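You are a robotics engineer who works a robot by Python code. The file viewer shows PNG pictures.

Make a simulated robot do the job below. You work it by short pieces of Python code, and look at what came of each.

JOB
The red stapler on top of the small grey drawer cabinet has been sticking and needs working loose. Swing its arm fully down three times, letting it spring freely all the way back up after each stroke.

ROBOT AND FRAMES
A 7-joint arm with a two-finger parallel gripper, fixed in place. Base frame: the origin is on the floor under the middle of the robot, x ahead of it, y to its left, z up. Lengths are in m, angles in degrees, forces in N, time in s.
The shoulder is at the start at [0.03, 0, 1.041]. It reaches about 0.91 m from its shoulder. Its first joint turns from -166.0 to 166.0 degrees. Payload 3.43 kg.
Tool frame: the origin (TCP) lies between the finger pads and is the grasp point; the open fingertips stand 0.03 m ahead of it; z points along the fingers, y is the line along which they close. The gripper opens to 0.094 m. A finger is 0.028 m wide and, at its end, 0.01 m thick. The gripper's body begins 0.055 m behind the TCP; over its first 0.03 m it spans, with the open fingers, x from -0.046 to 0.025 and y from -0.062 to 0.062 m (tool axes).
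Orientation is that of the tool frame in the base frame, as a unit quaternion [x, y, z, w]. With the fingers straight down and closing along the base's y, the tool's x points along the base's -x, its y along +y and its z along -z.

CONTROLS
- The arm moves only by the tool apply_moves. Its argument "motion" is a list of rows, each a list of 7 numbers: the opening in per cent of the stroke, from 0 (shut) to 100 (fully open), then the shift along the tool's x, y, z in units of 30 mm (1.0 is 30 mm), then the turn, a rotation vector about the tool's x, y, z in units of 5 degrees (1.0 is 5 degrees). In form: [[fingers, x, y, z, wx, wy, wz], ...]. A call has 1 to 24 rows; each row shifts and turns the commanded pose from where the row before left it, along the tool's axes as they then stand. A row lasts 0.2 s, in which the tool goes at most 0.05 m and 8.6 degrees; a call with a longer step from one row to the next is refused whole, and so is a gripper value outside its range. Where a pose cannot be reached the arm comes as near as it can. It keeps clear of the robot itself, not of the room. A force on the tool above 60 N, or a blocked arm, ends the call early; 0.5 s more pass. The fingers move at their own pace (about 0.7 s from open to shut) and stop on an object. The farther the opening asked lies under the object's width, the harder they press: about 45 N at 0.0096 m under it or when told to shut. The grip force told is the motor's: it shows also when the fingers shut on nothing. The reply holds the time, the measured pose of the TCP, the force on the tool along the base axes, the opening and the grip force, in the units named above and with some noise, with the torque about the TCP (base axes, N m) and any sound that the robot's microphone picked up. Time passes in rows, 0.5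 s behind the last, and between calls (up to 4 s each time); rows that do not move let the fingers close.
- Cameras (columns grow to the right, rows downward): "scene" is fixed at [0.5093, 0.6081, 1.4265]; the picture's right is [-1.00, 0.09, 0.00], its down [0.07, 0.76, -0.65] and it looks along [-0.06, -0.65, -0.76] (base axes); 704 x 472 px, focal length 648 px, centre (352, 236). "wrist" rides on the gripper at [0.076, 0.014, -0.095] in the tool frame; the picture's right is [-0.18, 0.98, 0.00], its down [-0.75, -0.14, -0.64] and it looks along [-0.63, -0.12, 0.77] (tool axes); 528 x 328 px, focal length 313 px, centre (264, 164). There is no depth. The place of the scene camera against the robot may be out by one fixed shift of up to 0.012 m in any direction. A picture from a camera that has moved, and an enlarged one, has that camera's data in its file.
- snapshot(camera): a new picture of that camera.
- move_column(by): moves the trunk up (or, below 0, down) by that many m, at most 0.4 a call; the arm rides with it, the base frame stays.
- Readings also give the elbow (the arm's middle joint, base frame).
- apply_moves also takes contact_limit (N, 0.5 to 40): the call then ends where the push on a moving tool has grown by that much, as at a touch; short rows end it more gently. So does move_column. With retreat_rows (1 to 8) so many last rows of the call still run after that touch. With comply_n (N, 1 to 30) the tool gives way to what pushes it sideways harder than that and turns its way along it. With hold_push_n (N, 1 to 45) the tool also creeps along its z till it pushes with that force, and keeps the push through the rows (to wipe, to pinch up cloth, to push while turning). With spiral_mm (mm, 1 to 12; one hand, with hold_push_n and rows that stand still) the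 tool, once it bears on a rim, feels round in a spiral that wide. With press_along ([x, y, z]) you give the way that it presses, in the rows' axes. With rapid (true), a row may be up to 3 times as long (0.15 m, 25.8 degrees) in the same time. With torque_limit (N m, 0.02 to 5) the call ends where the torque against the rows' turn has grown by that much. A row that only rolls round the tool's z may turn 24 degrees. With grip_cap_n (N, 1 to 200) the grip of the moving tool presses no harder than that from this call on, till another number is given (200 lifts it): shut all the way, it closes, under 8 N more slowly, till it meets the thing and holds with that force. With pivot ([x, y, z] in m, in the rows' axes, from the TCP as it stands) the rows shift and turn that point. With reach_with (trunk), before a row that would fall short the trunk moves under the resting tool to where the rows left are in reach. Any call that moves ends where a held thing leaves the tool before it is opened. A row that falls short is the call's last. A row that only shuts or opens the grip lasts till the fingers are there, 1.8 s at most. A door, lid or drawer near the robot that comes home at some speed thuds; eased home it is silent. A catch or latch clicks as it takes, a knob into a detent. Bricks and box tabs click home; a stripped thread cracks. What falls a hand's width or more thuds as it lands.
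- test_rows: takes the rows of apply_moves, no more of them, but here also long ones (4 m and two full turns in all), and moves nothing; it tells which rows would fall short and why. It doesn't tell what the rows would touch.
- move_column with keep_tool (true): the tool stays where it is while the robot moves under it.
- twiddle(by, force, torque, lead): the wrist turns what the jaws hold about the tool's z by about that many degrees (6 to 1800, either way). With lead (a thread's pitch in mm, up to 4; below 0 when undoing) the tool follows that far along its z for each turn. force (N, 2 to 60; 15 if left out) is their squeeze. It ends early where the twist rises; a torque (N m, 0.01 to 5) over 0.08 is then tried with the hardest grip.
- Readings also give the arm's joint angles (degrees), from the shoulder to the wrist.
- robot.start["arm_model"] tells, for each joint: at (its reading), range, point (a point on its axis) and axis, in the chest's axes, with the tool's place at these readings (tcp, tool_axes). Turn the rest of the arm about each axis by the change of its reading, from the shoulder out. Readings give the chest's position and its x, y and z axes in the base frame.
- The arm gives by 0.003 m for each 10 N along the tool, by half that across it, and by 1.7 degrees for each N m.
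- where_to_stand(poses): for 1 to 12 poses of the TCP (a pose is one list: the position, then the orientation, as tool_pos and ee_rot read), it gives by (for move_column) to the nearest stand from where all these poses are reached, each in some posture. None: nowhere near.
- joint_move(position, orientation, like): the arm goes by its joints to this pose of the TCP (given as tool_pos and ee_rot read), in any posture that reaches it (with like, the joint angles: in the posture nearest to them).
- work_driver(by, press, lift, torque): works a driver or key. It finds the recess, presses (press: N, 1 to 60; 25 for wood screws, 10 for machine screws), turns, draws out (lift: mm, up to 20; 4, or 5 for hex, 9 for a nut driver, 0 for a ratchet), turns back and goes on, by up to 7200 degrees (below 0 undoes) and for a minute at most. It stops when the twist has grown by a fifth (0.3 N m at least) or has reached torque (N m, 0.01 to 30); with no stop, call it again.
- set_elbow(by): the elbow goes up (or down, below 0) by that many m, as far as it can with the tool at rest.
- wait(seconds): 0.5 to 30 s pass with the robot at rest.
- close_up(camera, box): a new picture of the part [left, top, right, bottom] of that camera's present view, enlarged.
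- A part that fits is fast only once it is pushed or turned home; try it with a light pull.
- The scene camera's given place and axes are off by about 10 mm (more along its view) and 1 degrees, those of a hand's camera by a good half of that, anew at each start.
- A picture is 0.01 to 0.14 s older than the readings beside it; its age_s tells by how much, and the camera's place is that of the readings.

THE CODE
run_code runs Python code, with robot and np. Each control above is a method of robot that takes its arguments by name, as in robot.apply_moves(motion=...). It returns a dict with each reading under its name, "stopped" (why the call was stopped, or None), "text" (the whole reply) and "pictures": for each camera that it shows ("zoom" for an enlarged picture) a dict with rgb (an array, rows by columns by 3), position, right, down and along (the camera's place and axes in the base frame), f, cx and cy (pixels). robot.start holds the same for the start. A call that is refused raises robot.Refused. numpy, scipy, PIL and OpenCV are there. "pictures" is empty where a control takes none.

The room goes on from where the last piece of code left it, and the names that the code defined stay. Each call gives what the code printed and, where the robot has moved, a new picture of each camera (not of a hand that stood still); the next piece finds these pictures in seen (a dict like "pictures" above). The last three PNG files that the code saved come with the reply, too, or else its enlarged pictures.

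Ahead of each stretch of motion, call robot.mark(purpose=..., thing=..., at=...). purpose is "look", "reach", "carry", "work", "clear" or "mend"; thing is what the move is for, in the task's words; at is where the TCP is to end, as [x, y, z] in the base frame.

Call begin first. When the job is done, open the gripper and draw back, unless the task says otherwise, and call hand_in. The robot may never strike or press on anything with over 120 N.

Request:
begin()

```text
The code runs in /workdir/runs/start0.
time: 0.0
tool_pos: [0.2611, 0.3108, 0.95]
ee_rot: [0.0, 1.0, 0.0, 0.0]
ft_force: [0.2, -0.2, 0.4]
ft_torque: [0.03, 0.0, 0.01]
width: 0.0939
gripper_force: 0.1
joint angles: [-47.9, 15.9, 6.2, 122.2, -2.5, 41.9, 55.7]
elbow: [0.1165, 0.1064, 1.3827]
trunk travel left (down, up): [-0.05, 0.54]
chest position: [-0.0003, 0.0004, 1.0408]
chest axes: [[1.0, 0.0004, -0.0001], [-0.0004, 1.0, -0.0001], [0.0001, 0.0001, 1.0]]
at 0 s; pictures: scene, wrist
```

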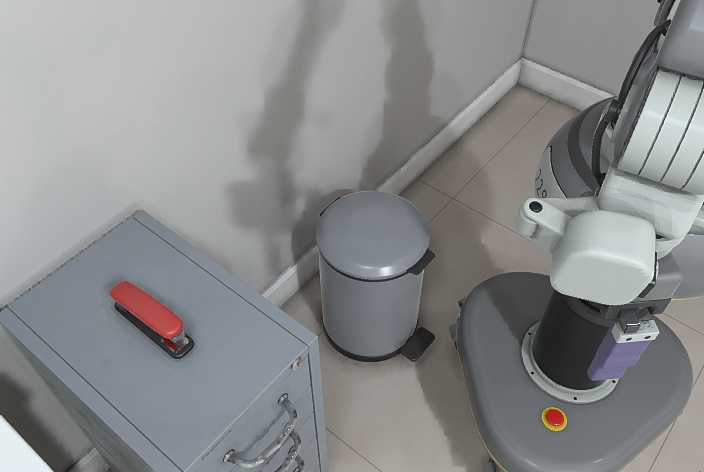

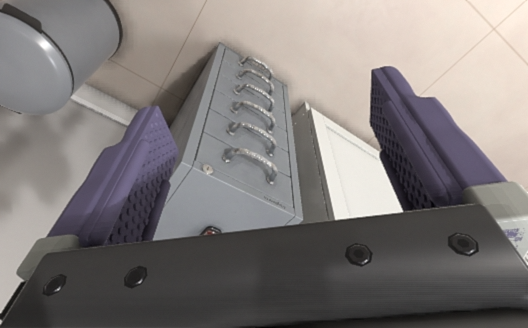

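```python
print(robot.start.keys())
for k,v in robot.start['pictures'].items():
    print(k,{a:b for a,b in v.items() if a!='rgb'})
print(robot.start['arm_model'])
z1=robot.close_up(camera='scene',box=[90,265,210,375])
print({a:b for a,b in z1['pictures']['zoom'].items() if a!='rgb'}, z1['pictures']['zoom']['rgb'].shape)
z2=robot.close_up(camera='scene',box=[0,190,360,472])
z3=robot.close_up(camera='wrist',box=[150,130,330,250])
```

```text
dict_keys(['stopped', 'text', 'time', 'tool_pos', 'ee_rot', 'ft_force', 'ft_torque', 'width', 'gripper_force', 'joint angles', 'elbow', 'trunk travel left (down, up)', 'chest position', 'chest axes', 'pictures', 'arm_model'])
scene {'position': array([0.5093, 0.6081, 1.4265]), 'right': array([-0.9962,  0.0865,  0.    ]), 'down': array([ 0.0658,  0.7572, -0.6498]), 'along': array([-0.0562, -0.6474, -0.7601]), 'f': 648.4, 'cx': 352.0, 'cy': 236.0, 'age_s': 0.059}
wrist {'position': array([0.1857, 0.3256, 1.0468]), 'right': array([0.1816, 0.9833, 0.0011]), 'down': array([ 0.7532, -0.1398,  0.6428]), 'along': array([ 0.6322, -0.1159, -0.7661]), 'f': 313.1, 'cx': 264.0, 'cy': 164.0, 'age_s': 0.029}
{'at': [-47.87, 15.94, 6.24, 122.24, -2.54, 41.87, 55.74], 'range': [[-164.0, 164.0], [-84.0, 118.0], [-147.0, 147.0], [2.0, 147.0], [-164.0, 164.0], [-115.0, 115.0], [-172.0, 172.0]], 'point': [[0.0299, -0.0001, -0.1654], [0.0299, -0.0001, 0.0002], [0.05, 0.0221, 0.1053], [0.1179, 0.1033, 0.34], [0.1754, 0.1848, 0.2851], [0.2613, 0.3111, 0.1152], [0.2614, 0.3112, 0.0452]], 'axis': [[0.0001, 0.0001, -1.0], [-0.7416, 0.6708, 0.0], [0.1841, 0.2035, 0.9616], [-0.8073, 0.5894, 0.0298], [0.376, 0.5527, -0.7437], [-0.8267, 0.5626, 0.0001], [0.0006, 0.0012, -1.0]], 'slides': [False, False, False, False, False, False, False], 'tcp': [0.2614, 0.3113, -0.0898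], 'tool_axes': [[-1.0, -0.0004, -0.0006], [-0.0004, 1.0, 0.0012], [0.0006, 0.0012, -1.0]]}
{'position': array([0.5093, 0.6081, 1.4265]), 'right': array([-0.9962,  0.0865,  0.    ]), 'down': array([ 0.0658,  0.7572, -0.6498]), 'along': array([-0.0562, -0.6474, -0.7601]), 'f': 2782.2, 'cx': 1218.8, 'cy': -124.4, 'age_s': 0.059} (472, 704, 3)
at 0 s; pictures: 002_zoom.png, 003_zoom.png, 004_zoom.png
```

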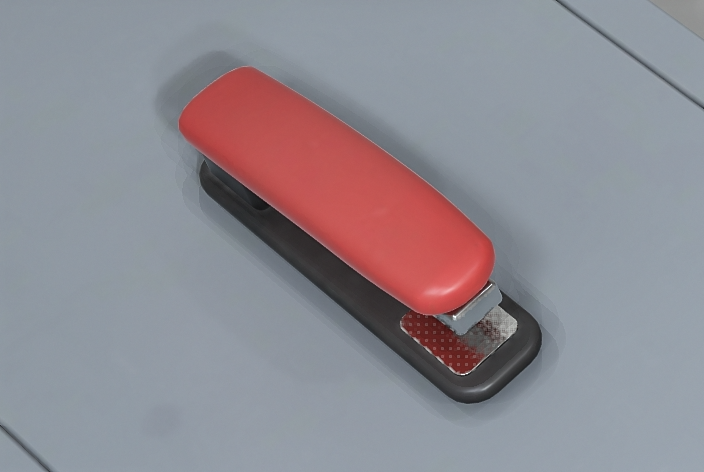

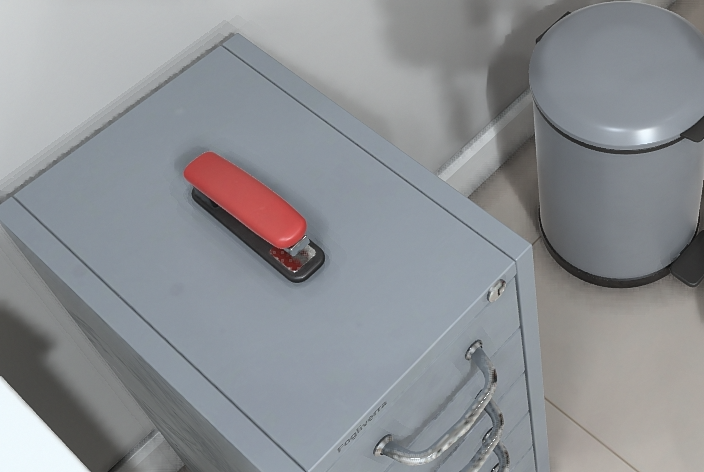

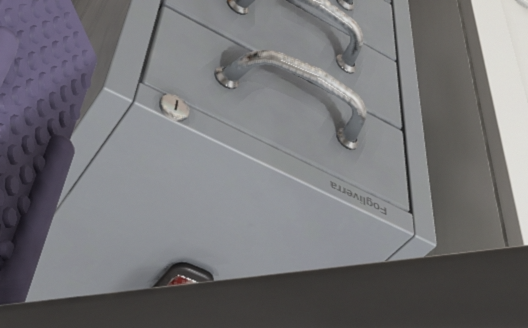

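```python
def ray(p,u,v):
    d=np.array(p['along'])+np.array(p['right'])*(u-p['cx'])/p['f']+np.array(p['down'])*(v-p['cy'])/p['f']
    return np.array(p['position']),d/np.linalg.norm(d)
def tri(*rs):
    A=np.zeros((3,3));b=np.zeros(3)
    for o,d in rs:
        M=np.eye(3)-np.outer(d,d);A+=M;b+=M@o
    x=np.linalg.solve(A,b)
    return x,[round(float(np.linalg.norm((np.eye(3)-np.outer(d,d))@(x-o))),4) for o,d in rs]
def onz(p,u,v,z):
    o,d=ray(p,u,v);return o+d*(z-o[2])/d[2]
def proj(p,x):
    d=np.array(x)-p['position'];w=d@p['along']
    return np.array([p['cx']+p['f']*(d@p['right'])/w,p['cy']+p['f']*(d@p['down'])/w])
Z1,Z2,Z3=[z['pictures']['zoom'] for z in (z1,z2,z3)]
np.set_printoptions(precision=4,suppress=True)
print('lock',tri(ray(Z2,497,290),ray(Z3,175,106)))
print('corner',tri(ray(Z2,531,245),ray(Z3,104,88)))
print('seam',tri(ray(Z2,516,261),ray(Z3,133,101)))
print('handle L',tri(ray(Z2,474,349),ray(Z3,227,76)))
print('handle R',tri(ray(Z2,383,445),ray(Z3,348,138)))
print('nose',tri(ray(Z1,510,378),ray(Z3,194,266)))
for z in (0.68,0.70,0.72):
    print(z,[onz(Z2,*q,z) for q in [(531,245),(234,33),(0,207),(310,471)]])
    print('  base',[onz(Z1,*q,z+0.008) for q in [(465,402),(543,338),(200,180)]])
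```

```text
lock (array([0.5462, 0.1465, 0.6049]), [0.0061, 0.0061])
corner (array([0.5155, 0.1088, 0.6129]), [0.0054, 0.0054])
seam (array([0.529 , 0.1244, 0.6141]), [0.0055, 0.0055])
handle L (array([0.5702, 0.1715, 0.5492]), [0.0066, 0.0066])
handle R (array([0.6456, 0.2514, 0.5529]), [0.0058, 0.0058])
nose (array([0.7026, 0.118 , 0.6135]), [0.003, 0.003])
0.68 [array([0.5157, 0.1442, 0.68  ]), array([ 0.7811, -0.1106,  0.68  ]), array([0.9481, 0.0703, 0.68  ]), array([0.6772, 0.3122, 0.68  ])]
  base [array([0.6984, 0.1669, 0.688 ]), array([0.6766, 0.1465, 0.688 ]), array([0.7899, 0.0784, 0.688 ])]
0.7 [array([0.5156, 0.1567, 0.7   ]), array([ 0.7738, -0.0913,  0.7   ]), array([0.9363, 0.0847, 0.7   ]), array([0.6727, 0.3202, 0.7   ])]
  base [array([0.6933, 0.1788, 0.708 ]), array([0.6721, 0.159 , 0.708 ]), array([0.7823, 0.0927, 0.708 ])]
0.72 [array([0.5154, 0.1691, 0.72  ]), array([ 0.7665, -0.0721,  0.72  ]), array([0.9246, 0.0991, 0.72  ]), array([0.6682, 0.3281, 0.72  ])]
  base [array([0.6882, 0.1908, 0.728 ]), array([0.6676, 0.1715, 0.728 ]), array([0.7747, 0.1071, 0.728 ])]
at 0 s; pictures: none, as the robot has not moved
```

```python
from scipy.spatial.transform import Rotation as R
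zt=0.612
cs=[onz(Z2,*q,zt) for q in [(531,245),(234,33),(0,207),(310,471)]]
print(cs,[np.linalg.norm(cs[i]-cs[(i+1)%4]) for i in range(4)])
for nm,q in dict(nearside_front=(440,392),nearside_rear=(205,192),nose_l=(487,398),nose_r=(538,355)).items():
    print(nm,onz(Z1,*q,zt+0.002))
print('anvil',[onz(Z1,*q,zt+0.011) for q in [(399,322),(463,377),(520,325)]])
for h in (0.04,0.05,0.06,0.07):
    print(h,'front',onz(Z1,465,285,zt+h),'rear',onz(Z1,212,92,zt+h))
def rows_to(p0,q0,p1,q1,grip,n=None,g0=None,vmax=0.04,wmax=7.0,ease=True):
    R0=R.from_quat(q0);R1=R.from_quat(q1);p0=np.array(p0,float);p1=np.array(p1,float)
    rv=(R0.inv()*R1).as_rotvec();D=np.linalg.norm(p1-p0);A=np.degrees(np.linalg.norm(rv))
    k=1.5 if ease else 1
    if n is None: n=max(1,int(np.ceil(k*max(D/vmax,A/wmax))))
    t=np.linspace(0,1,n+1);s=3*t**2-2*t**3 if ease else t
    rows=[]
    for i in range(n):
        Ri=R0*R.from_rotvec(rv*s[i])
        d=Ri.inv().apply((p1-p0)*(s[i+1]-s[i]))/0.03
        w=np.degrees(rv*(s[i+1]-s[i]))/5
        g=grip if g0 is None else g0+(grip-g0)*t[i+1]
        rows.append([float(g)]+[float(x) for x in d]+[float(x) for x in w])
    return rows
def qyaw(y): return (R.from_euler('z',y,degrees=True)*R.from_quat([0,1,0,0])).as_quat()
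rows=rows_to(robot.start['tool_pos'],robot.start['ee_rot'],[0.715,0.11,0.80],qyaw(49),0)
print(len(rows),robot.test_rows(motion=rows)['text'])
print(robot.where_to_stand(poses=[[0.715,0.11,0.80]+list(qyaw(49)),[0.715,0.11,0.66]+list(qyaw(49))])['text'])
```

```text
[array([0.5163, 0.102 , 0.612 ]), array([ 0.8059, -0.176 ,  0.612 ]), array([0.988 , 0.0213, 0.612 ]), array([0.6925, 0.2853, 0.612 ])] [np.float64(0.4014207697212054), np.float64(0.2685828045532869), np.float64(0.3962820238855082), np.float64(0.254215303070343)]
nearside_front [0.726  0.1182 0.614 ]
nearside_rear [0.8155 0.0306 0.614 ]
nose_l [0.7103 0.1218 0.614 ]
nose_r [0.6946 0.1068 0.614 ]
anvil [array([0.7397, 0.0955, 0.623 ]), array([0.7166, 0.1186, 0.623 ]), array([0.6994, 0.1002, 0.623 ])]
0.04 front [0.7115 0.1018 0.652 ] rear [0.8049 0.0159 0.652 ]
0.05 front [0.7089 0.1083 0.662 ] rear [0.8011 0.0236 0.662 ]
0.06 front [0.7063 0.1149 0.672 ] rear [0.7973 0.0312 0.672 ]
0.07 front [0.7037 0.1214 0.682 ] rear [0.7935 0.0389 0.682 ]
20 every row is in reach
by: None
at 0 s; pictures: scene, wrist
```

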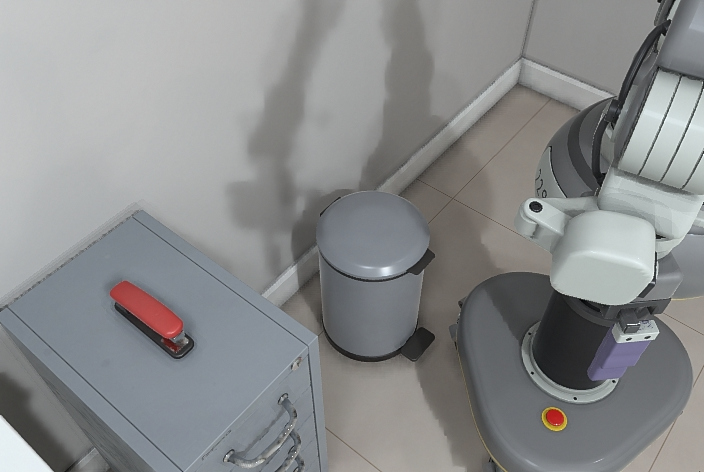

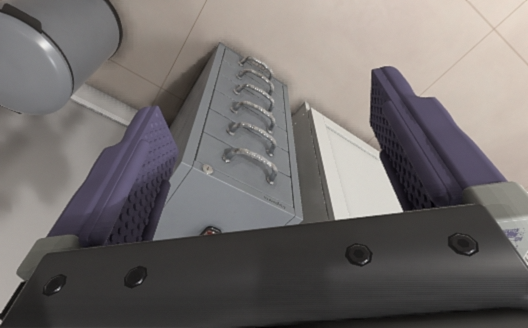

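```python
def qtool(yaw,tilt):
    # camera on the nose side; fingers lean toward tool -x (toward the hinge)
    return (R.from_quat(qyaw(yaw))*R.from_euler('y',-tilt,degrees=True)).as_quat()
for tilt in (10,15,20,25):
    q=qtool(-44,tilt);Rm=R.from_quat(q).as_matrix()
    hov=np.array([0.682,0.1345,0.745])-0.03*Rm[:,2]
    low=np.array([0.73,0.09,0.62])-0.03*Rm[:,2]
    rows=rows_to(robot.start['tool_pos'],robot.start['ee_rot'],hov,q,100,n=14)+rows_to(hov,q,low,q,0,n=8)
    print(tilt,Rm[:,0],Rm[:,2],hov,low,'wrist dist',np.linalg.norm(low-0.205*Rm[:,2]-[0.03,0,1.041]),robot.test_rows(motion=rows)['text'])
W=robot.start['pictures']['wrist'];S=robot.start['pictures']['scene']
print('white floor corner',onz(W,305,102,0.0),'grey floor',onz(W,221,43,0),onz(W,286,84,0))
for z in (0.7,0.8,0.9): print(z,onz(S,0,416,z),onz(S,50,471,z))
```

```text
10 [-0.7084  0.6841 -0.1736] [ 0.1249 -0.1206 -0.9848] [0.6783 0.1381 0.7745] [0.7263 0.0936 0.6495] wrist dist 0.7069006390796988 would fall short: row 22 (row 22: the arm is stretched; short by 0.005 m and 0.0 degrees; the last pose is in reach with the trunk moved by -0.05 m; with reach_with the robot looks for a place from which the rows are in reach)
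15 [-0.6948  0.671  -0.2588] [ 0.1862 -0.1798 -0.9659] [0.6764 0.1399 0.774 ] [0.7244 0.0954 0.649 ] wrist dist 0.6969867788120931 every row is in reach
20 [-0.676   0.6528 -0.342 ] [ 0.246  -0.2376 -0.9397] [0.6746 0.1416 0.7732] [0.7226 0.0971 0.6482] wrist dist 0.6882844724163116 every row is in reach
25 [-0.6519  0.6296 -0.4226] [ 0.304  -0.2936 -0.9063] [0.6729 0.1433 0.7722] [0.7209 0.0988 0.6472] wrist dist 0.680907552586629 every row is in reach
white floor corner [0.7797 0.3731 0.    ] grey floor [0.5119 0.1224 0.    ] [0.6949 0.3131 0.    ]
0.7 [0.8978 0.2341 0.7   ] [0.8243 0.3065 0.7   ]
0.8 [0.8443 0.2856 0.8   ] [0.7809 0.3481 0.8   ]
0.9 [0.7908 0.3371 0.9   ] [0.7376 0.3896 0.9   ]
at 0 s; pictures: scene, wrist
```

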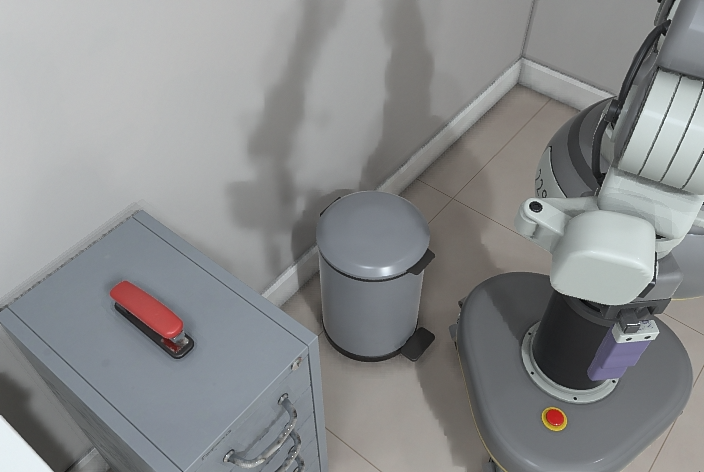

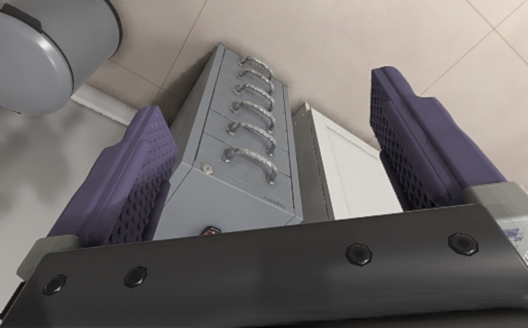

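```python
q=qtool(-44,20);Rm=R.from_quat(q).as_matrix()
hov=np.array([0.682,0.1345,0.745])-0.03*Rm[:,2]
robot.mark(purpose='reach',thing='red stapler',at=[float(x) for x in hov])
r=robot.apply_moves(motion=rows_to(robot.start['tool_pos'],robot.start['ee_rot'],hov,q,65,g0=100))
print(r['text'])
```

```text
time: 4.8
tool_pos: [0.675, 0.1416, 0.7734]
ee_rot: [0.369, 0.913, -0.066, 0.16]
ft_force: [-0.4, -0.5, -0.2]
ft_torque: [0.01, -0.01, -0.01]
width: 0.0659
gripper_force: 0.2
joint angles: [-26.5, 66.5, -16.9, 65.7, -4.1, 40.1, 67.8]
elbow: [0.3459, 0.1477, 1.1549]
joints allow a turn about the tool's z of: [130.0, -270.0]
trunk travel left (down, up): [-0.05, 0.54]
chest position: [-0.0001, 0.0004, 1.0408]
chest axes: [[1.0, 0.0, -0.0003], [0.0, 1.0, -0.0001], [0.0003, 0.0001, 1.0]]
at 5 s; pictures: scene, wrist
```

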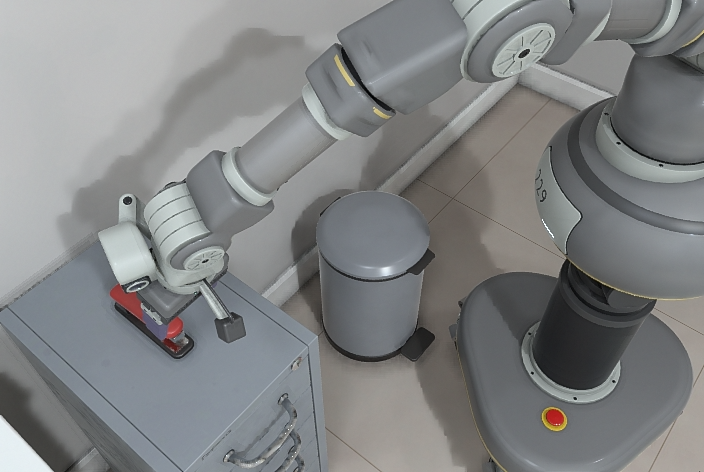

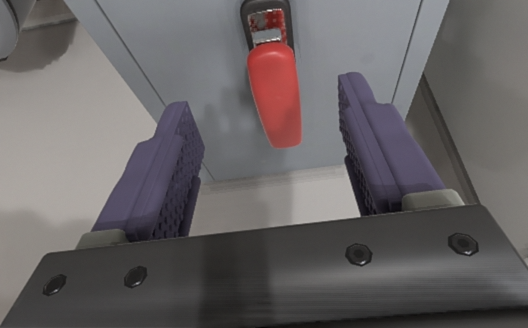

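```python
r_hov=r
W1=seen['wrist'];S1=seen['scene']
z4=robot.close_up(camera='wrist',box=[150,0,400,155]);Z4=z4['pictures']['zoom']
z5=robot.close_up(camera='wrist',box=[205,0,335,80]);Z5=z5['pictures']['zoom']
z6=robot.close_up(camera='scene',box=[90,265,210,375]);Z6=z6['pictures']['zoom']
for Z in (W1,Z4,Z5,Z6): print({a:b for a,b in Z.items() if a!='rgb'})
```

```text
{'position': array([0.6101, 0.2254, 0.8378]), 'right': array([0.8073, 0.5867, 0.0631]), 'down': array([ 0.2536, -0.4414,  0.8608]), 'along': array([ 0.5329, -0.6789, -0.5051]), 'f': 313.1, 'cx': 264.0, 'cy': 164.0, 'age_s': 0.032}
{'position': array([0.6101, 0.2254, 0.8378]), 'right': array([0.8073, 0.5867, 0.0631]), 'down': array([ 0.2536, -0.4414,  0.8608]), 'along': array([ 0.5329, -0.6789, -0.5051]), 'f': 661.2, 'cx': 240.8, 'cy': 346.4, 'age_s': 0.032}
{'position': array([0.6101, 0.2254, 0.8378]), 'right': array([0.8073, 0.5867, 0.0631]), 'down': array([ 0.2536, -0.4414,  0.8608]), 'along': array([ 0.5329, -0.6789, -0.5051]), 'f': 1271.6, 'cx': 239.6, 'cy': 666.1, 'age_s': 0.032}
{'position': array([0.5093, 0.6081, 1.4265]), 'right': array([-0.9962,  0.0865,  0.    ]), 'down': array([ 0.0658,  0.7572, -0.6498]), 'along': array([-0.0562, -0.6474, -0.7601]), 'f': 2782.2, 'cx': 1218.8, 'cy': -124.4, 'age_s': 0.095}
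at 5 s; pictures: 015_zoom.png, 016_zoom.png, 017_zoom.png
```

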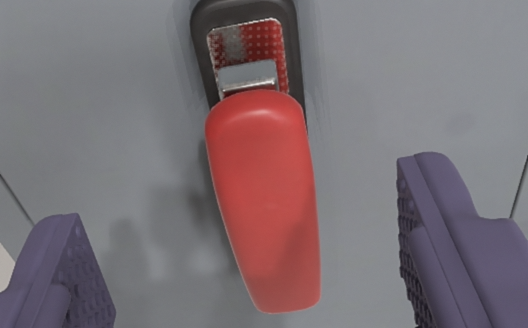

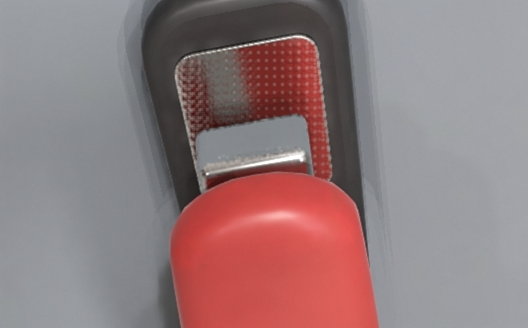

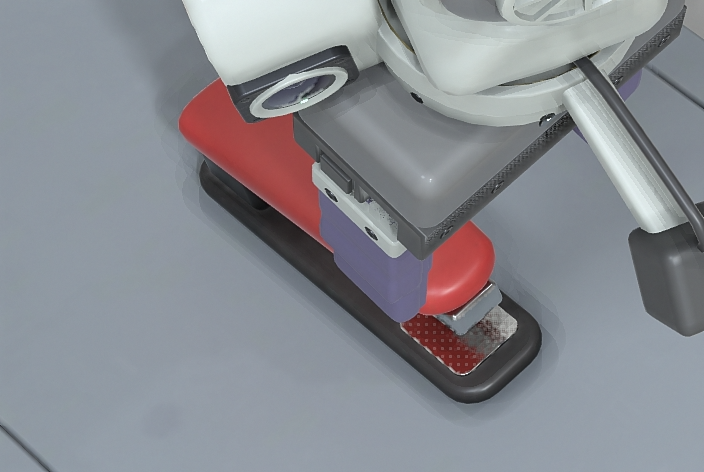

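```python
pairs=dict(anvilN=((463,377),Z5,(316,36)),anvilF=((520,325),Z5,(175,60)),magbN=((460,335),Z5,(305,116)),magbF=((502,297),Z5,(197,132)),
 magtN=((452,317),Z5,(305,152)),magtF=((495,285),Z5,(203,168)),smudge=((160,418),Z4,(459,125)),rearN=((180,122),Z4,(320,303)),rearF=((250,67),Z4,(260,311)))
a=np.array([-0.719,0.695,0]);l=np.array([0.695,0.719,0])
for k,(s,Z,w) in pairs.items():
    x,e=tri(ray(Z1,*s),ray(Z,*w));o,d=ray(Z,*w);xw=o+d*((x-o)@d)
    print(k,x,e,'on wrist ray',xw,'a,l',round(xw@a,4),round(xw@l,4))
P=np.array(r['tool_pos']);Rm=R.from_quat(r['ee_rot']).as_matrix()
print('TCP a,l',P@a,P@l, Rm)
for sy in (-1,1):
  for x in (0.014,-0.014):
    for y in (0.033,0.043):
        X=P+Rm@np.array([x,sy*y,0.03])
        print(sy,x,y,proj(Z4,X),proj(Z6,X))
from PIL import Image
Image.fromarray(W1['rgb']).resize((1584,984),Image.LANCZOS).save('w1.png')
```

```text
anvilN [0.7111 0.1304 0.637 ] [0.0032, 0.0032] on wrist ray [0.7096 0.1326 0.6352] a,l -0.418 0.5885
anvilF [0.6951 0.1105 0.633 ] [0.0037, 0.0037] on wrist ray [0.6936 0.1132 0.6309] a,l -0.4201 0.5635
magbN [0.7091 0.1263 0.6552] [0.0033, 0.0033] on wrist ray [0.7081 0.1288 0.6534] a,l -0.4196 0.5848
magbF [0.6986 0.1097 0.649 ] [0.0037, 0.0037] on wrist ray [0.6978 0.1126 0.6469] a,l -0.4235 0.566
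magtN [0.7113 0.1225 0.6593] [0.0037, 0.0037] on wrist ray [0.7104 0.1255 0.6572] a,l -0.4236 0.5839
magtF [0.7002 0.1084 0.655 ] [0.0032, 0.0032] on wrist ray [0.6998 0.1111 0.6532] a,l -0.426 0.5662
smudge [0.813  0.1275 0.6209] [0.003, 0.003] on wrist ray [0.8123 0.1299 0.6192] a,l -0.4937 0.6579
rearN [0.8132 0.0316 0.6545] [0.0016, 0.0016] on wrist ray [0.8137 0.0329 0.6538] a,l -0.5622 0.5891
rearF [0.794  0.0074 0.6516] [0.0013, 0.0013] on wrist ray [0.7946 0.0084 0.651 ] a,l -0.5655 0.5583
TCP a,l -0.386913 0.5709354 [[-0.6764  0.6951  0.2435]
 [ 0.6529  0.7189 -0.2387]
 [-0.341  -0.0024 -0.9401]]
-1 0.014 0.033 [ 73.4895 220.3449] [607.4493 161.7091]
-1 0.014 0.043 [ 29.4609 227.9795] [632.1416 140.2638]
-1 -0.014 0.033 [113.4062 321.6288] [541.7426  97.7212]
-1 -0.014 0.043 [ 73.9285 327.6915] [566.7254  76.7495]
1 0.014 0.033 [383.2124 166.6382] [436.6635 310.0371]
1 0.014 0.043 [433.2571 157.9604] [409.5379 333.5958]
1 -0.014 0.033 [389.12   279.2872] [368.9822 242.7442]
1 -0.014 0.043 [433.3444 272.4957] [341.5485 265.7733]
at 5 s; pictures: w1.png
```

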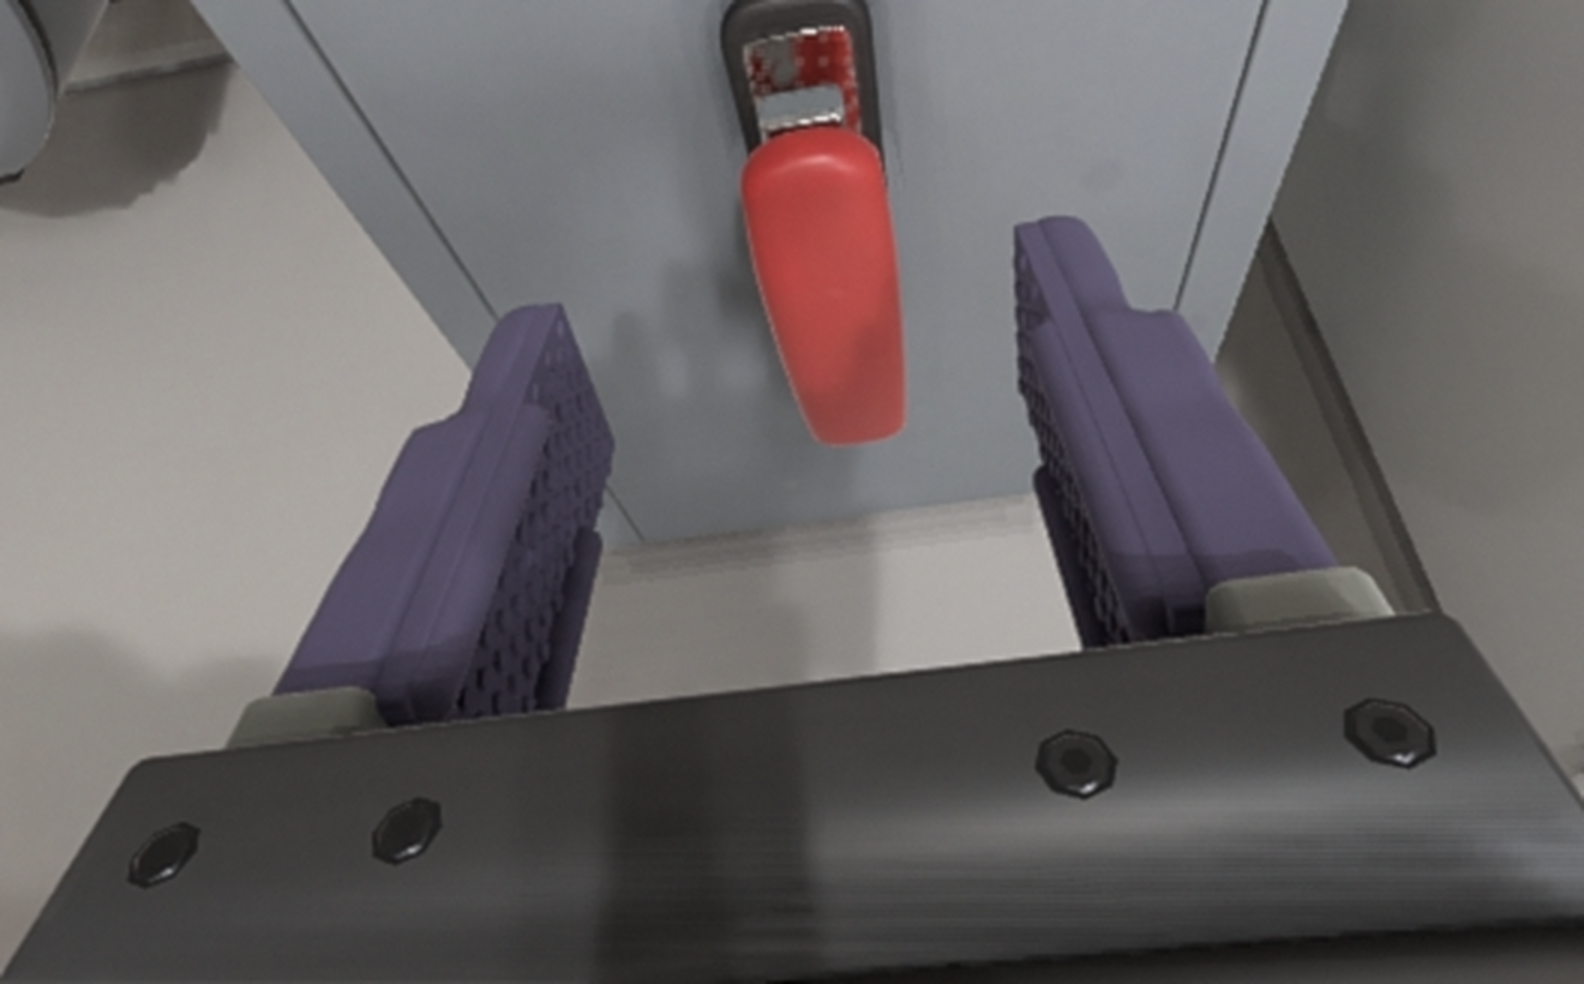

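```python
from scipy.optimize import least_squares
T0=(np.array(robot.start['tool_pos']),R.from_quat(robot.start['ee_rot']).as_matrix())
T1=(P,Rm)
def corr(Z,dt,dr,Rb=np.eye(3)):
    Q=R.from_rotvec(Rb@dr).as_matrix()
    return dict(position=Z['position']+Rb@dt,right=Q@Z['right'],down=Q@Z['down'],along=Q@Z['along'],f=Z['f'],cx=Z['cx'],cy=Z['cy'])
obs={k:[('s',Z1,s),(1,Z,w)] for k,(s,Z,w) in pairs.items()}
obs.update(lock=[('s',Z2,(497,290)),(0,Z3,(175,106))],corner=[('s',Z2,(531,245)),(0,Z3,(104,88))],seam=[('s',Z2,(516,261)),(0,Z3,(133,101))],
 hl=[('s',Z2,(474,349)),(0,Z3,(227,76))],hr=[('s',Z2,(383,445)),(0,Z3,(348,138))],
 seamrear=[('s',Z2,(221,44)),(1,W1,(645/3,543/3))])
names=list(obs)
X0=np.array([tri(*[ray(Z,*uv) for _,Z,uv in obs[k]])[0] for k in names])
known=[(P+Rm@[0.014,-0.033,0.03],1,Z4,(79,213)),(P+Rm@[0.014,0.033,0.03],1,Z4,(397,159)),(P+Rm@[-0.014,-0.033,0.03],1,Z4,(116,313)),
 (T0[0]+T0[1]@[0.014,-0.047,0.03],0,W,(158,105)),(T0[0]+T0[1]@[0.014,0.047,0.03],0,W,(371,69)),(P+Rm@[0.013,0.042,0.029],'s',Z6,(405,323))]
def cam(c,Z,x):
    return corr(Z,x[0:3],x[3:6]) if c=='s' else corr(Z,x[6:9],x[9:12],(T0,T1)[c][1])
def res(x):
    out=list(x[0:3]/0.008)+list(x[3:6]/np.radians(0.7))+list(x[6:9]/0.004)+list(x[9:12]/np.radians(0.45))
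    X=x[12:].reshape(-1,3)
    for i,k in enumerate(names):
        for c,Z,uv in obs[k]:
            out+=list((proj(cam(c,Z,x),X[i])-uv)/Z['f']/(0.0018 if c=='s' else 0.005))
    for Xk,c,Z,uv in known: out+=list((proj(cam(c,Z,x),Xk)-uv)/Z['f']/(0.003 if c=='s' else 0.007))
    g=lambda k:X[names.index(k)]
    for u,v in [('anvilN','anvilF'),('magbN','magbF'),('magtN','magtF'),('rearN','rearF'),('smudge','seam'),('seam','seamrear'),('hl','hr'),('seam','corner')]:
        out.append((g(u)[2]-g(v)[2])/0.002)
    return np.array(out)
sol=least_squares(res,np.r_[np.zeros(12),X0.ravel()],loss='soft_l1');xs=sol.x
print(xs[:3],np.degrees(xs[3:6]),xs[6:9],np.degrees(xs[9:12]),sol.cost)
for k,X in zip(names,xs[12:].reshape(-1,3)): print(k,X,round(X@a,4),round(X@l,4))
Z4c=cam(1,Z4,xs);Z1c=cam('s',Z1,xs)
for z in (0.665,0.67,0.675):
    for nm,uv in dict(front=(254,90),hl=(256,113),L=(205,128),Rr=(306,122),mid=(268,200)).items():
        X=onz(Z4c,*uv,z);print(z,nm,round(X@a,4),round(X@l,4))
    X=onz(Z1c,468,288,z);print(z,'scene front',round(X@a,4),round(X@l,4))
```

```text
[0.0004 0.0034 0.0032] [ 0.2834 -0.0859 -0.6934] [-0.0009 -0.0012  0.0013] [ 0.39   -0.2593 -0.0174] 3.8043639377371905
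anvilN [0.7107 0.1277 0.6317] -0.4222 0.5857
anvilF [0.693  0.1101 0.6317] -0.4217 0.5608
magbN [0.7069 0.1262 0.6546] -0.4206 0.5821
magbF [0.694  0.1137 0.6545] -0.42 0.5641
magtN [0.7078 0.1242 0.6612] -0.4226 0.5812
magtF [0.6954 0.1128 0.6613] -0.4216 0.5644
smudge [0.8111 0.1264 0.6196] -0.4953 0.6545
rearN [0.8053 0.0371 0.6611] -0.5533 0.5863
rearF [0.7847 0.0162 0.661 ] -0.5529 0.557
lock [0.5433 0.1491 0.6098] -0.287 0.4848
corner [0.5118 0.1134 0.6195] -0.2892 0.4372
seam [0.5256 0.1281 0.6196] -0.2889 0.4574
hl [0.568  0.1734 0.5537] -0.2879 0.5194
hr [0.6452 0.2513 0.5538] -0.2892 0.6291
seamrear [ 0.8065 -0.151   0.6197] -0.6849 0.4519
0.665 front -0.4218 0.5745
0.665 hl -0.4308 0.5737
0.665 L -0.4331 0.5563
0.665 Rr -0.4381 0.5893
0.665 mid -0.472 0.5719
0.665 scene front -0.425 0.5716
0.67 front -0.4178 0.5748
0.67 hl -0.4265 0.5741
0.67 L -0.4287 0.5572
0.67 Rr -0.4336 0.5892
0.67 mid -0.4665 0.5722
0.67 scene front -0.4219 0.573
0.675 front -0.4138 0.5751
0.675 hl -0.4222 0.5744
0.675 L -0.4243 0.558
0.675 Rr -0.4291 0.5891
0.675 mid -0.461 0.5726
0.675 scene front -0.4187 0.5745
at 5 s; pictures: none, as the robot has not moved
```

```python
a=a/np.linalg.norm(a);l=l/np.linalg.norm(l)
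Rq=R.from_quat(q).as_matrix();eoff=Rq@np.array([0.014,0,0.03])
def tcp_for(A,L,z): return A*a+L*l+np.array([0,0,z])-eoff
def edge(r):
    E=np.array(r['tool_pos'])+R.from_quat(r['ee_rot']).apply([0.014,0,0.03]);return np.array([E@a,E@l,E[2]])
A0,L0=-0.440,0.573
pre=tcp_for(A0,L0,0.694)
robot.mark(purpose='reach',thing='red stapler arm',at=[float(x) for x in pre])
r=robot.apply_moves(motion=rows_to(hov,q,pre,q,0,n=7))
print(r['text'],edge(r))
z7=robot.close_up(camera='wrist',box=[170,0,370,125]);Z7=z7['pictures']['zoom']
z8=robot.close_up(camera='scene',box=[90,265,210,375]);Z8=z8['pictures']['zoom']
```

```text
time: 6.7
tool_pos: [0.718, 0.1054, 0.7257]
ee_rot: [0.369, 0.913, -0.066, 0.16]
ft_force: [-0.3, 0.4, -0.7]
ft_torque: [0.02, 0.02, 0.0]
width: 0.0
gripper_force: 34.8
joint angles: [-20.0, 77.2, -15.5, 50.4, -3.5, 43.3, 64.1]
elbow: [0.3729, 0.1155, 1.0857]
joints allow a turn about the tool's z of: [130.0, -260.0]
trunk travel left (down, up): [-0.05, 0.54]
chest position: [-0.0001, 0.0004, 1.0408]
chest axes: [[1.0, 0.0, -0.0003], [0.0, 1.0, -0.0001], [0.0003, 0.0001, 1.0]] [-0.4401  0.5747  0.6927]
at 7 s; pictures: scene, wrist, 019_zoom.png, 020_zoom.png
```

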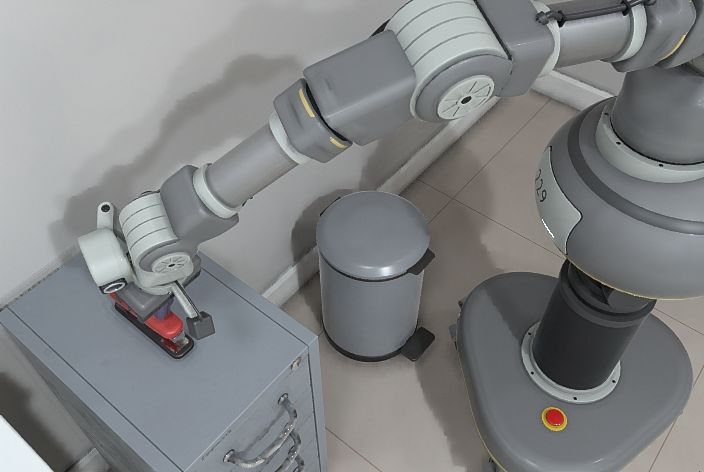

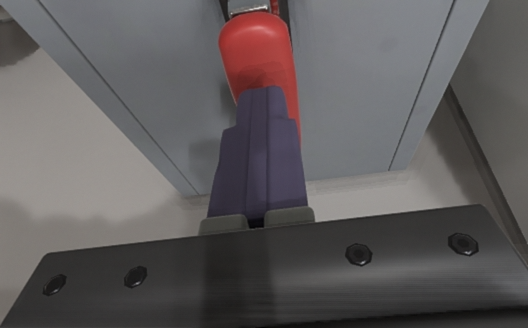

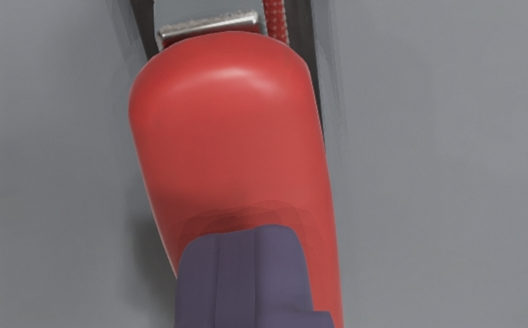

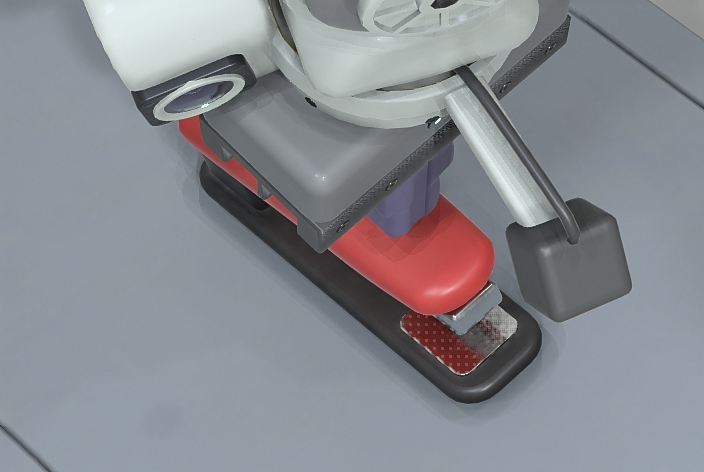

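```python
r_pre=r
R2=R.from_quat(r['ee_rot']).as_matrix()
Z7c=corr(Z7,xs[6:9],xs[9:12],R2);Z5c=cam(1,Z5,xs);Z8c=cam('s',Z8,xs)
for nm,u7,u5,u1 in [('magtN',(256,15),(305,152),(452,317)),('magtF',(159,30),(203,168),(495,285))]:
    X,e=tri(ray(Z7c,*u7),ray(Z5c,*u5),ray(Z1c,*u1));print(nm,X@a,X@l,X[2],e)
for z in (0.668,0.672,0.676):
    for nm,uv in dict(front=(222,32),hl=(225,75),L=(129,105),Rr=(316,90)).items():
        X=onz(Z7c,*uv,z);print(z,nm,round(X@a,4),round(X@l,4))
E=np.array(r['tool_pos'])+R2@[0.014,0,0.03]
print('edge px',proj(Z7c,E),proj(Z8c,E))
for dz in (0.01,0.015,0.02): print(dz,proj(Z7c,E-[0,0,dz]),proj(Z8c,E-[0,0,dz]))
```

```text
magtN -0.42315468126457034 0.5811553813665105 0.6609601548142615 [0.0003, 0.0005, 0.0004]
magtF -0.4216126740220509 0.5645615854456615 0.6616094477022633 [0.0006, 0.0002, 0.0004]
0.668 front -0.4206 0.5757
0.668 hl -0.4285 0.5746
0.668 L -0.4307 0.557
0.668 Rr -0.4349 0.5895
0.672 front -0.4179 0.5761
0.672 hl -0.4255 0.575
0.672 L -0.4277 0.558
0.672 Rr -0.4317 0.5895
0.676 front -0.4152 0.5765
0.676 hl -0.4226 0.5754
0.676 L -0.4247 0.5589
0.676 Rr -0.4286 0.5894
edge px [245.9774 229.8241] [409.921  222.2303]
0.01 [242.725  187.0218] [416.9595 239.618 ]
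0.015 [241.1829 166.7286] [420.4332 248.1995]
0.02 [239.6932 147.124 ] [423.8771 256.7072]
at 7 s; pictures: none, as the robot has not moved
```

```python
def wrow(dA,dL,dz):
    d=Rq.T@(dA*a+dL*l+np.array([0,0,dz]))/0.03
    return [0.0]+[float(x) for x in d]+[0.0,0.0,0.0]
rows=[wrow(0,-0.0003,-0.0045)]*4+[wrow(0.0002,0,-0.002)]*20
robot.mark(purpose='work',thing='red stapler arm',at=[float(x) for x in tcp_for(A0+0.003,L0,0.648)])
r=robot.apply_moves(motion=rows,contact_limit=25)
print(r['text'],edge(r))
z9=robot.close_up(camera='wrist',box=[170,0,370,125])
z10=robot.close_up(camera='scene',box=[90,265,210,375])
```

```text
time: 11.1
tool_pos: [0.7145, 0.1071, 0.6944]
ee_rot: [0.369, 0.913, -0.065, 0.159]
ft_force: [-2.3, 2.5, 4.9]
ft_torque: [0.03, 0.13, 0.03]
width: 0.0
gripper_force: 34.7
joint angles: [-19.8, 81.3, -15.5, 47.3, -3.2, 42.5, 64.9]
elbow: [0.3763, 0.1127, 1.0619]
joints allow a turn about the tool's z of: [120.0, -260.0]
trunk travel left (down, up): [-0.05, 0.54]
chest position: [-0.0005, 0.0004, 1.0406]
chest axes: [[1.0, 0.0002, 0.0002], [-0.0002, 1.0, -0.0001], [-0.0002, 0.0001, 1.0]]
heard: thud
stopped in row 20: the force on the tool changed by as much as was asked; the commanded pose now lies on the row's line, as far along as the tool got [-0.4363  0.5735  0.6614]
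at 11 s; pictures: scene, wrist, 023_zoom.png, 024_zoom.png
```

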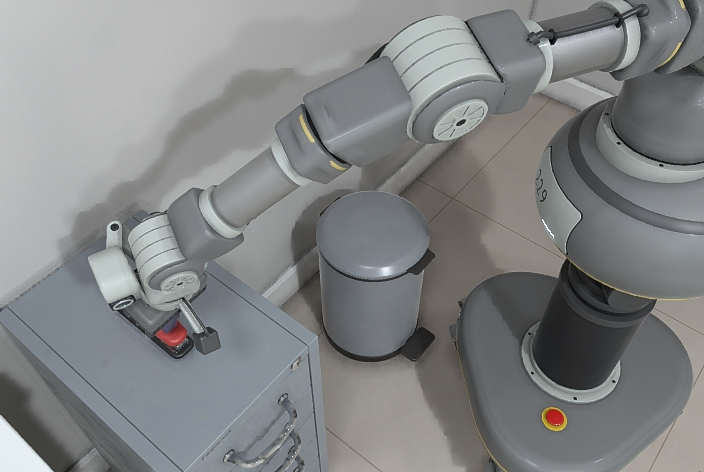

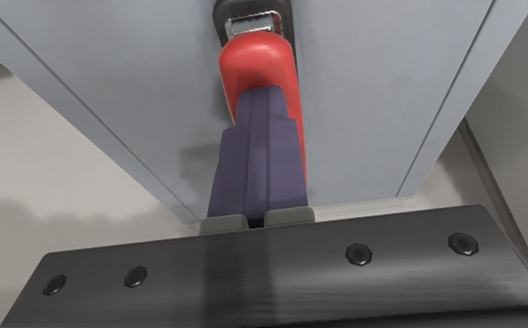

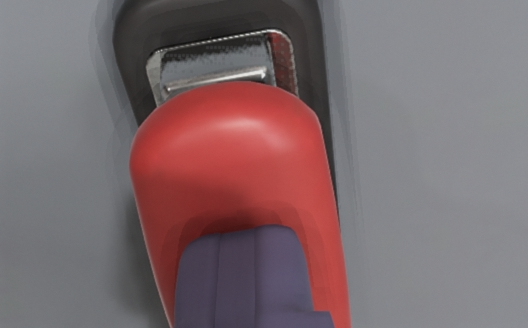

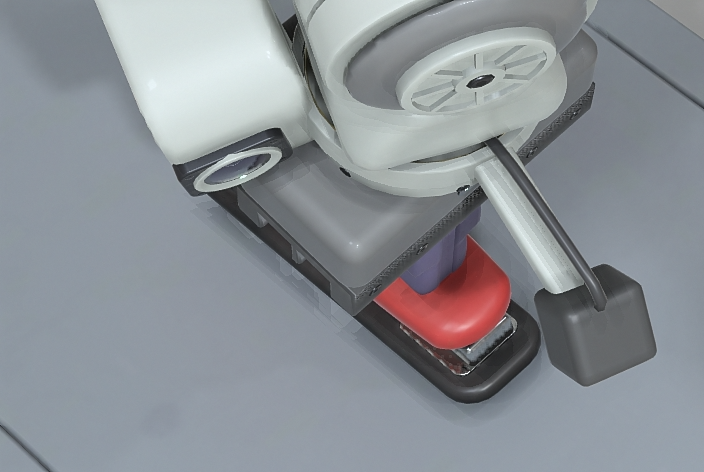

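```python
r_dn=r
R3=R.from_quat(r['ee_rot']).as_matrix()
z11=robot.close_up(camera='wrist',box=[205,0,305,62]);Z11=z11['pictures']['zoom']
z12=robot.close_up(camera='scene',box=[145,315,205,365]);Z12=z12['pictures']['zoom']
Z9c=corr(z9['pictures']['zoom'],xs[6:9],xs[9:12],R3);Z10c=cam('s',z10['pictures']['zoom'],xs)
for nm,uw,us in [('magbN',(265,35),(472,368)),('magbF',(160,52),(516,326)),('magtN',(268,68),(465,350)),('magtF',(165,85),(508,316)),('anvN',(291,29),(463,377)),('anvF',(145,52),(520,325))]:
    X,e=tri(ray(Z9c,*uw),ray(Z10c,*us));print(nm,round(X@a,4),round(X@l,4),round(X[2],4),e)
from PIL import Image
Image.fromarray(Z11['rgb']).resize((1056,656),Image.LANCZOS).save('a.png')
Image.fromarray(Z12['rgb']).resize((1056,708),Image.LANCZOS).save('b.png')
```

```text
magbN -0.4256 0.5801 0.6259 [0.0001, 0.0001]
magbF -0.4237 0.5615 0.6287 [0.0006, 0.0006]
magtN -0.4263 0.5798 0.635 [0.0006, 0.0006]
magtF -0.4258 0.5619 0.6342 [0.0002, 0.0002]
anvN -0.4242 0.5847 0.6278 [0.0, 0.0]
anvF -0.4299 0.557 0.6181 [0.0002, 0.0002]
at 11 s; pictures: a.png, b.png
```

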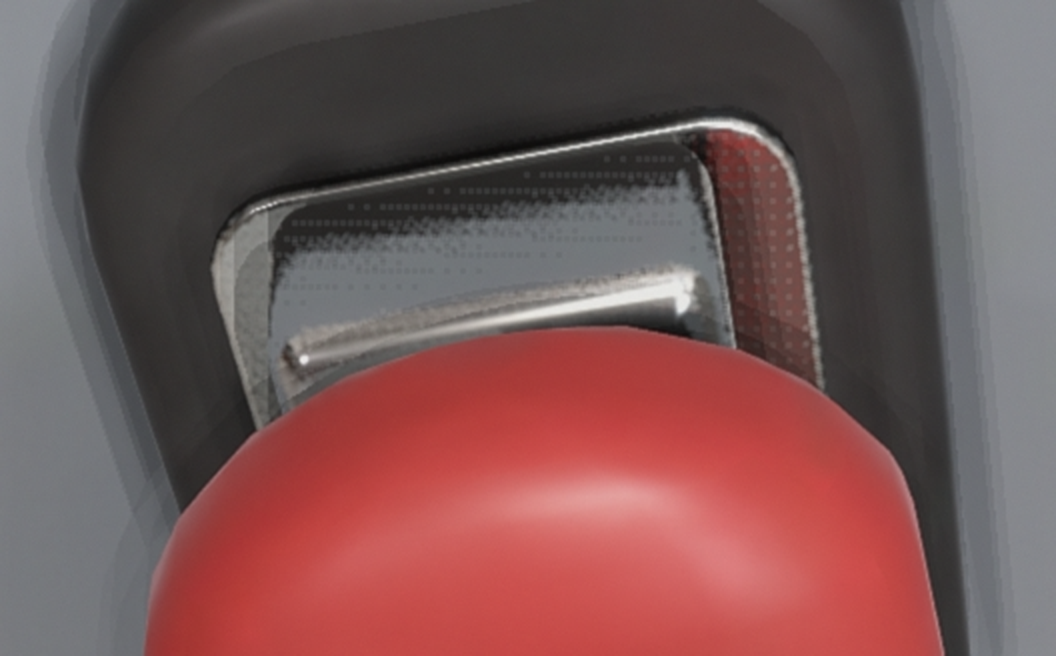

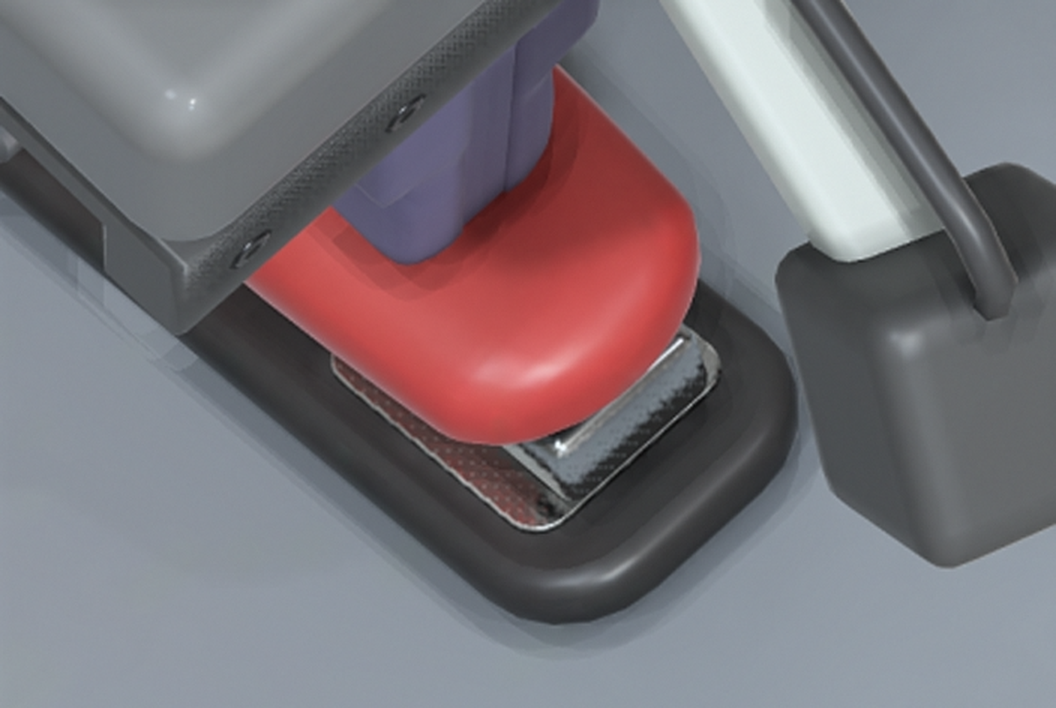

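```python
robot.mark(purpose='work',thing='red stapler arm',at=[float(x) for x in tcp_for(A0+0.003,L0,0.656)])
r=robot.apply_moves(motion=[wrow(0,0,-0.002)]*5+[wrow(0,0,0)]*2,contact_limit=38)
print(r['text'],edge(r))
z13=robot.close_up(camera='wrist',box=[205,0,305,62]);Z13=z13['pictures']['zoom']
z14=robot.close_up(camera='scene',box=[145,315,205,365]);Z14=z14['pictures']['zoom']
Image.fromarray(Z13['rgb']).resize((1056,656),Image.LANCZOS).save('a.png')
Image.fromarray(Z14['rgb']).resize((1056,708),Image.LANCZOS).save('b.png')
```

```text
time: 12.7
tool_pos: [0.7144, 0.107, 0.6941]
ee_rot: [0.37, 0.912, -0.064, 0.162]
ft_force: [-4.2, 0.2, 25.3]
mean force: [-4.23, 0.54, 24.6]
ft_torque: [0.09, 0.19, -0.01]
width: 0.0
gripper_force: 35.0
joint angles: [-19.8, 81.6, -15.6, 47.0, -3.2, 42.3, 65.0]
elbow: [0.3778, 0.1135, 1.0572]
joints allow a turn about the tool's z of: [120.0, -260.0]
trunk travel left (down, up): [-0.05, 0.54]
chest position: [-0.0015, 0.0008, 1.0406]
chest axes: [[1.0, -0.0002, 0.002], [0.0002, 1.0, 0.0002], [-0.002, -0.0002, 1.0]] [-0.4364  0.5736  0.6611]
at 13 s; pictures: scene, wrist, a.png, b.png
```

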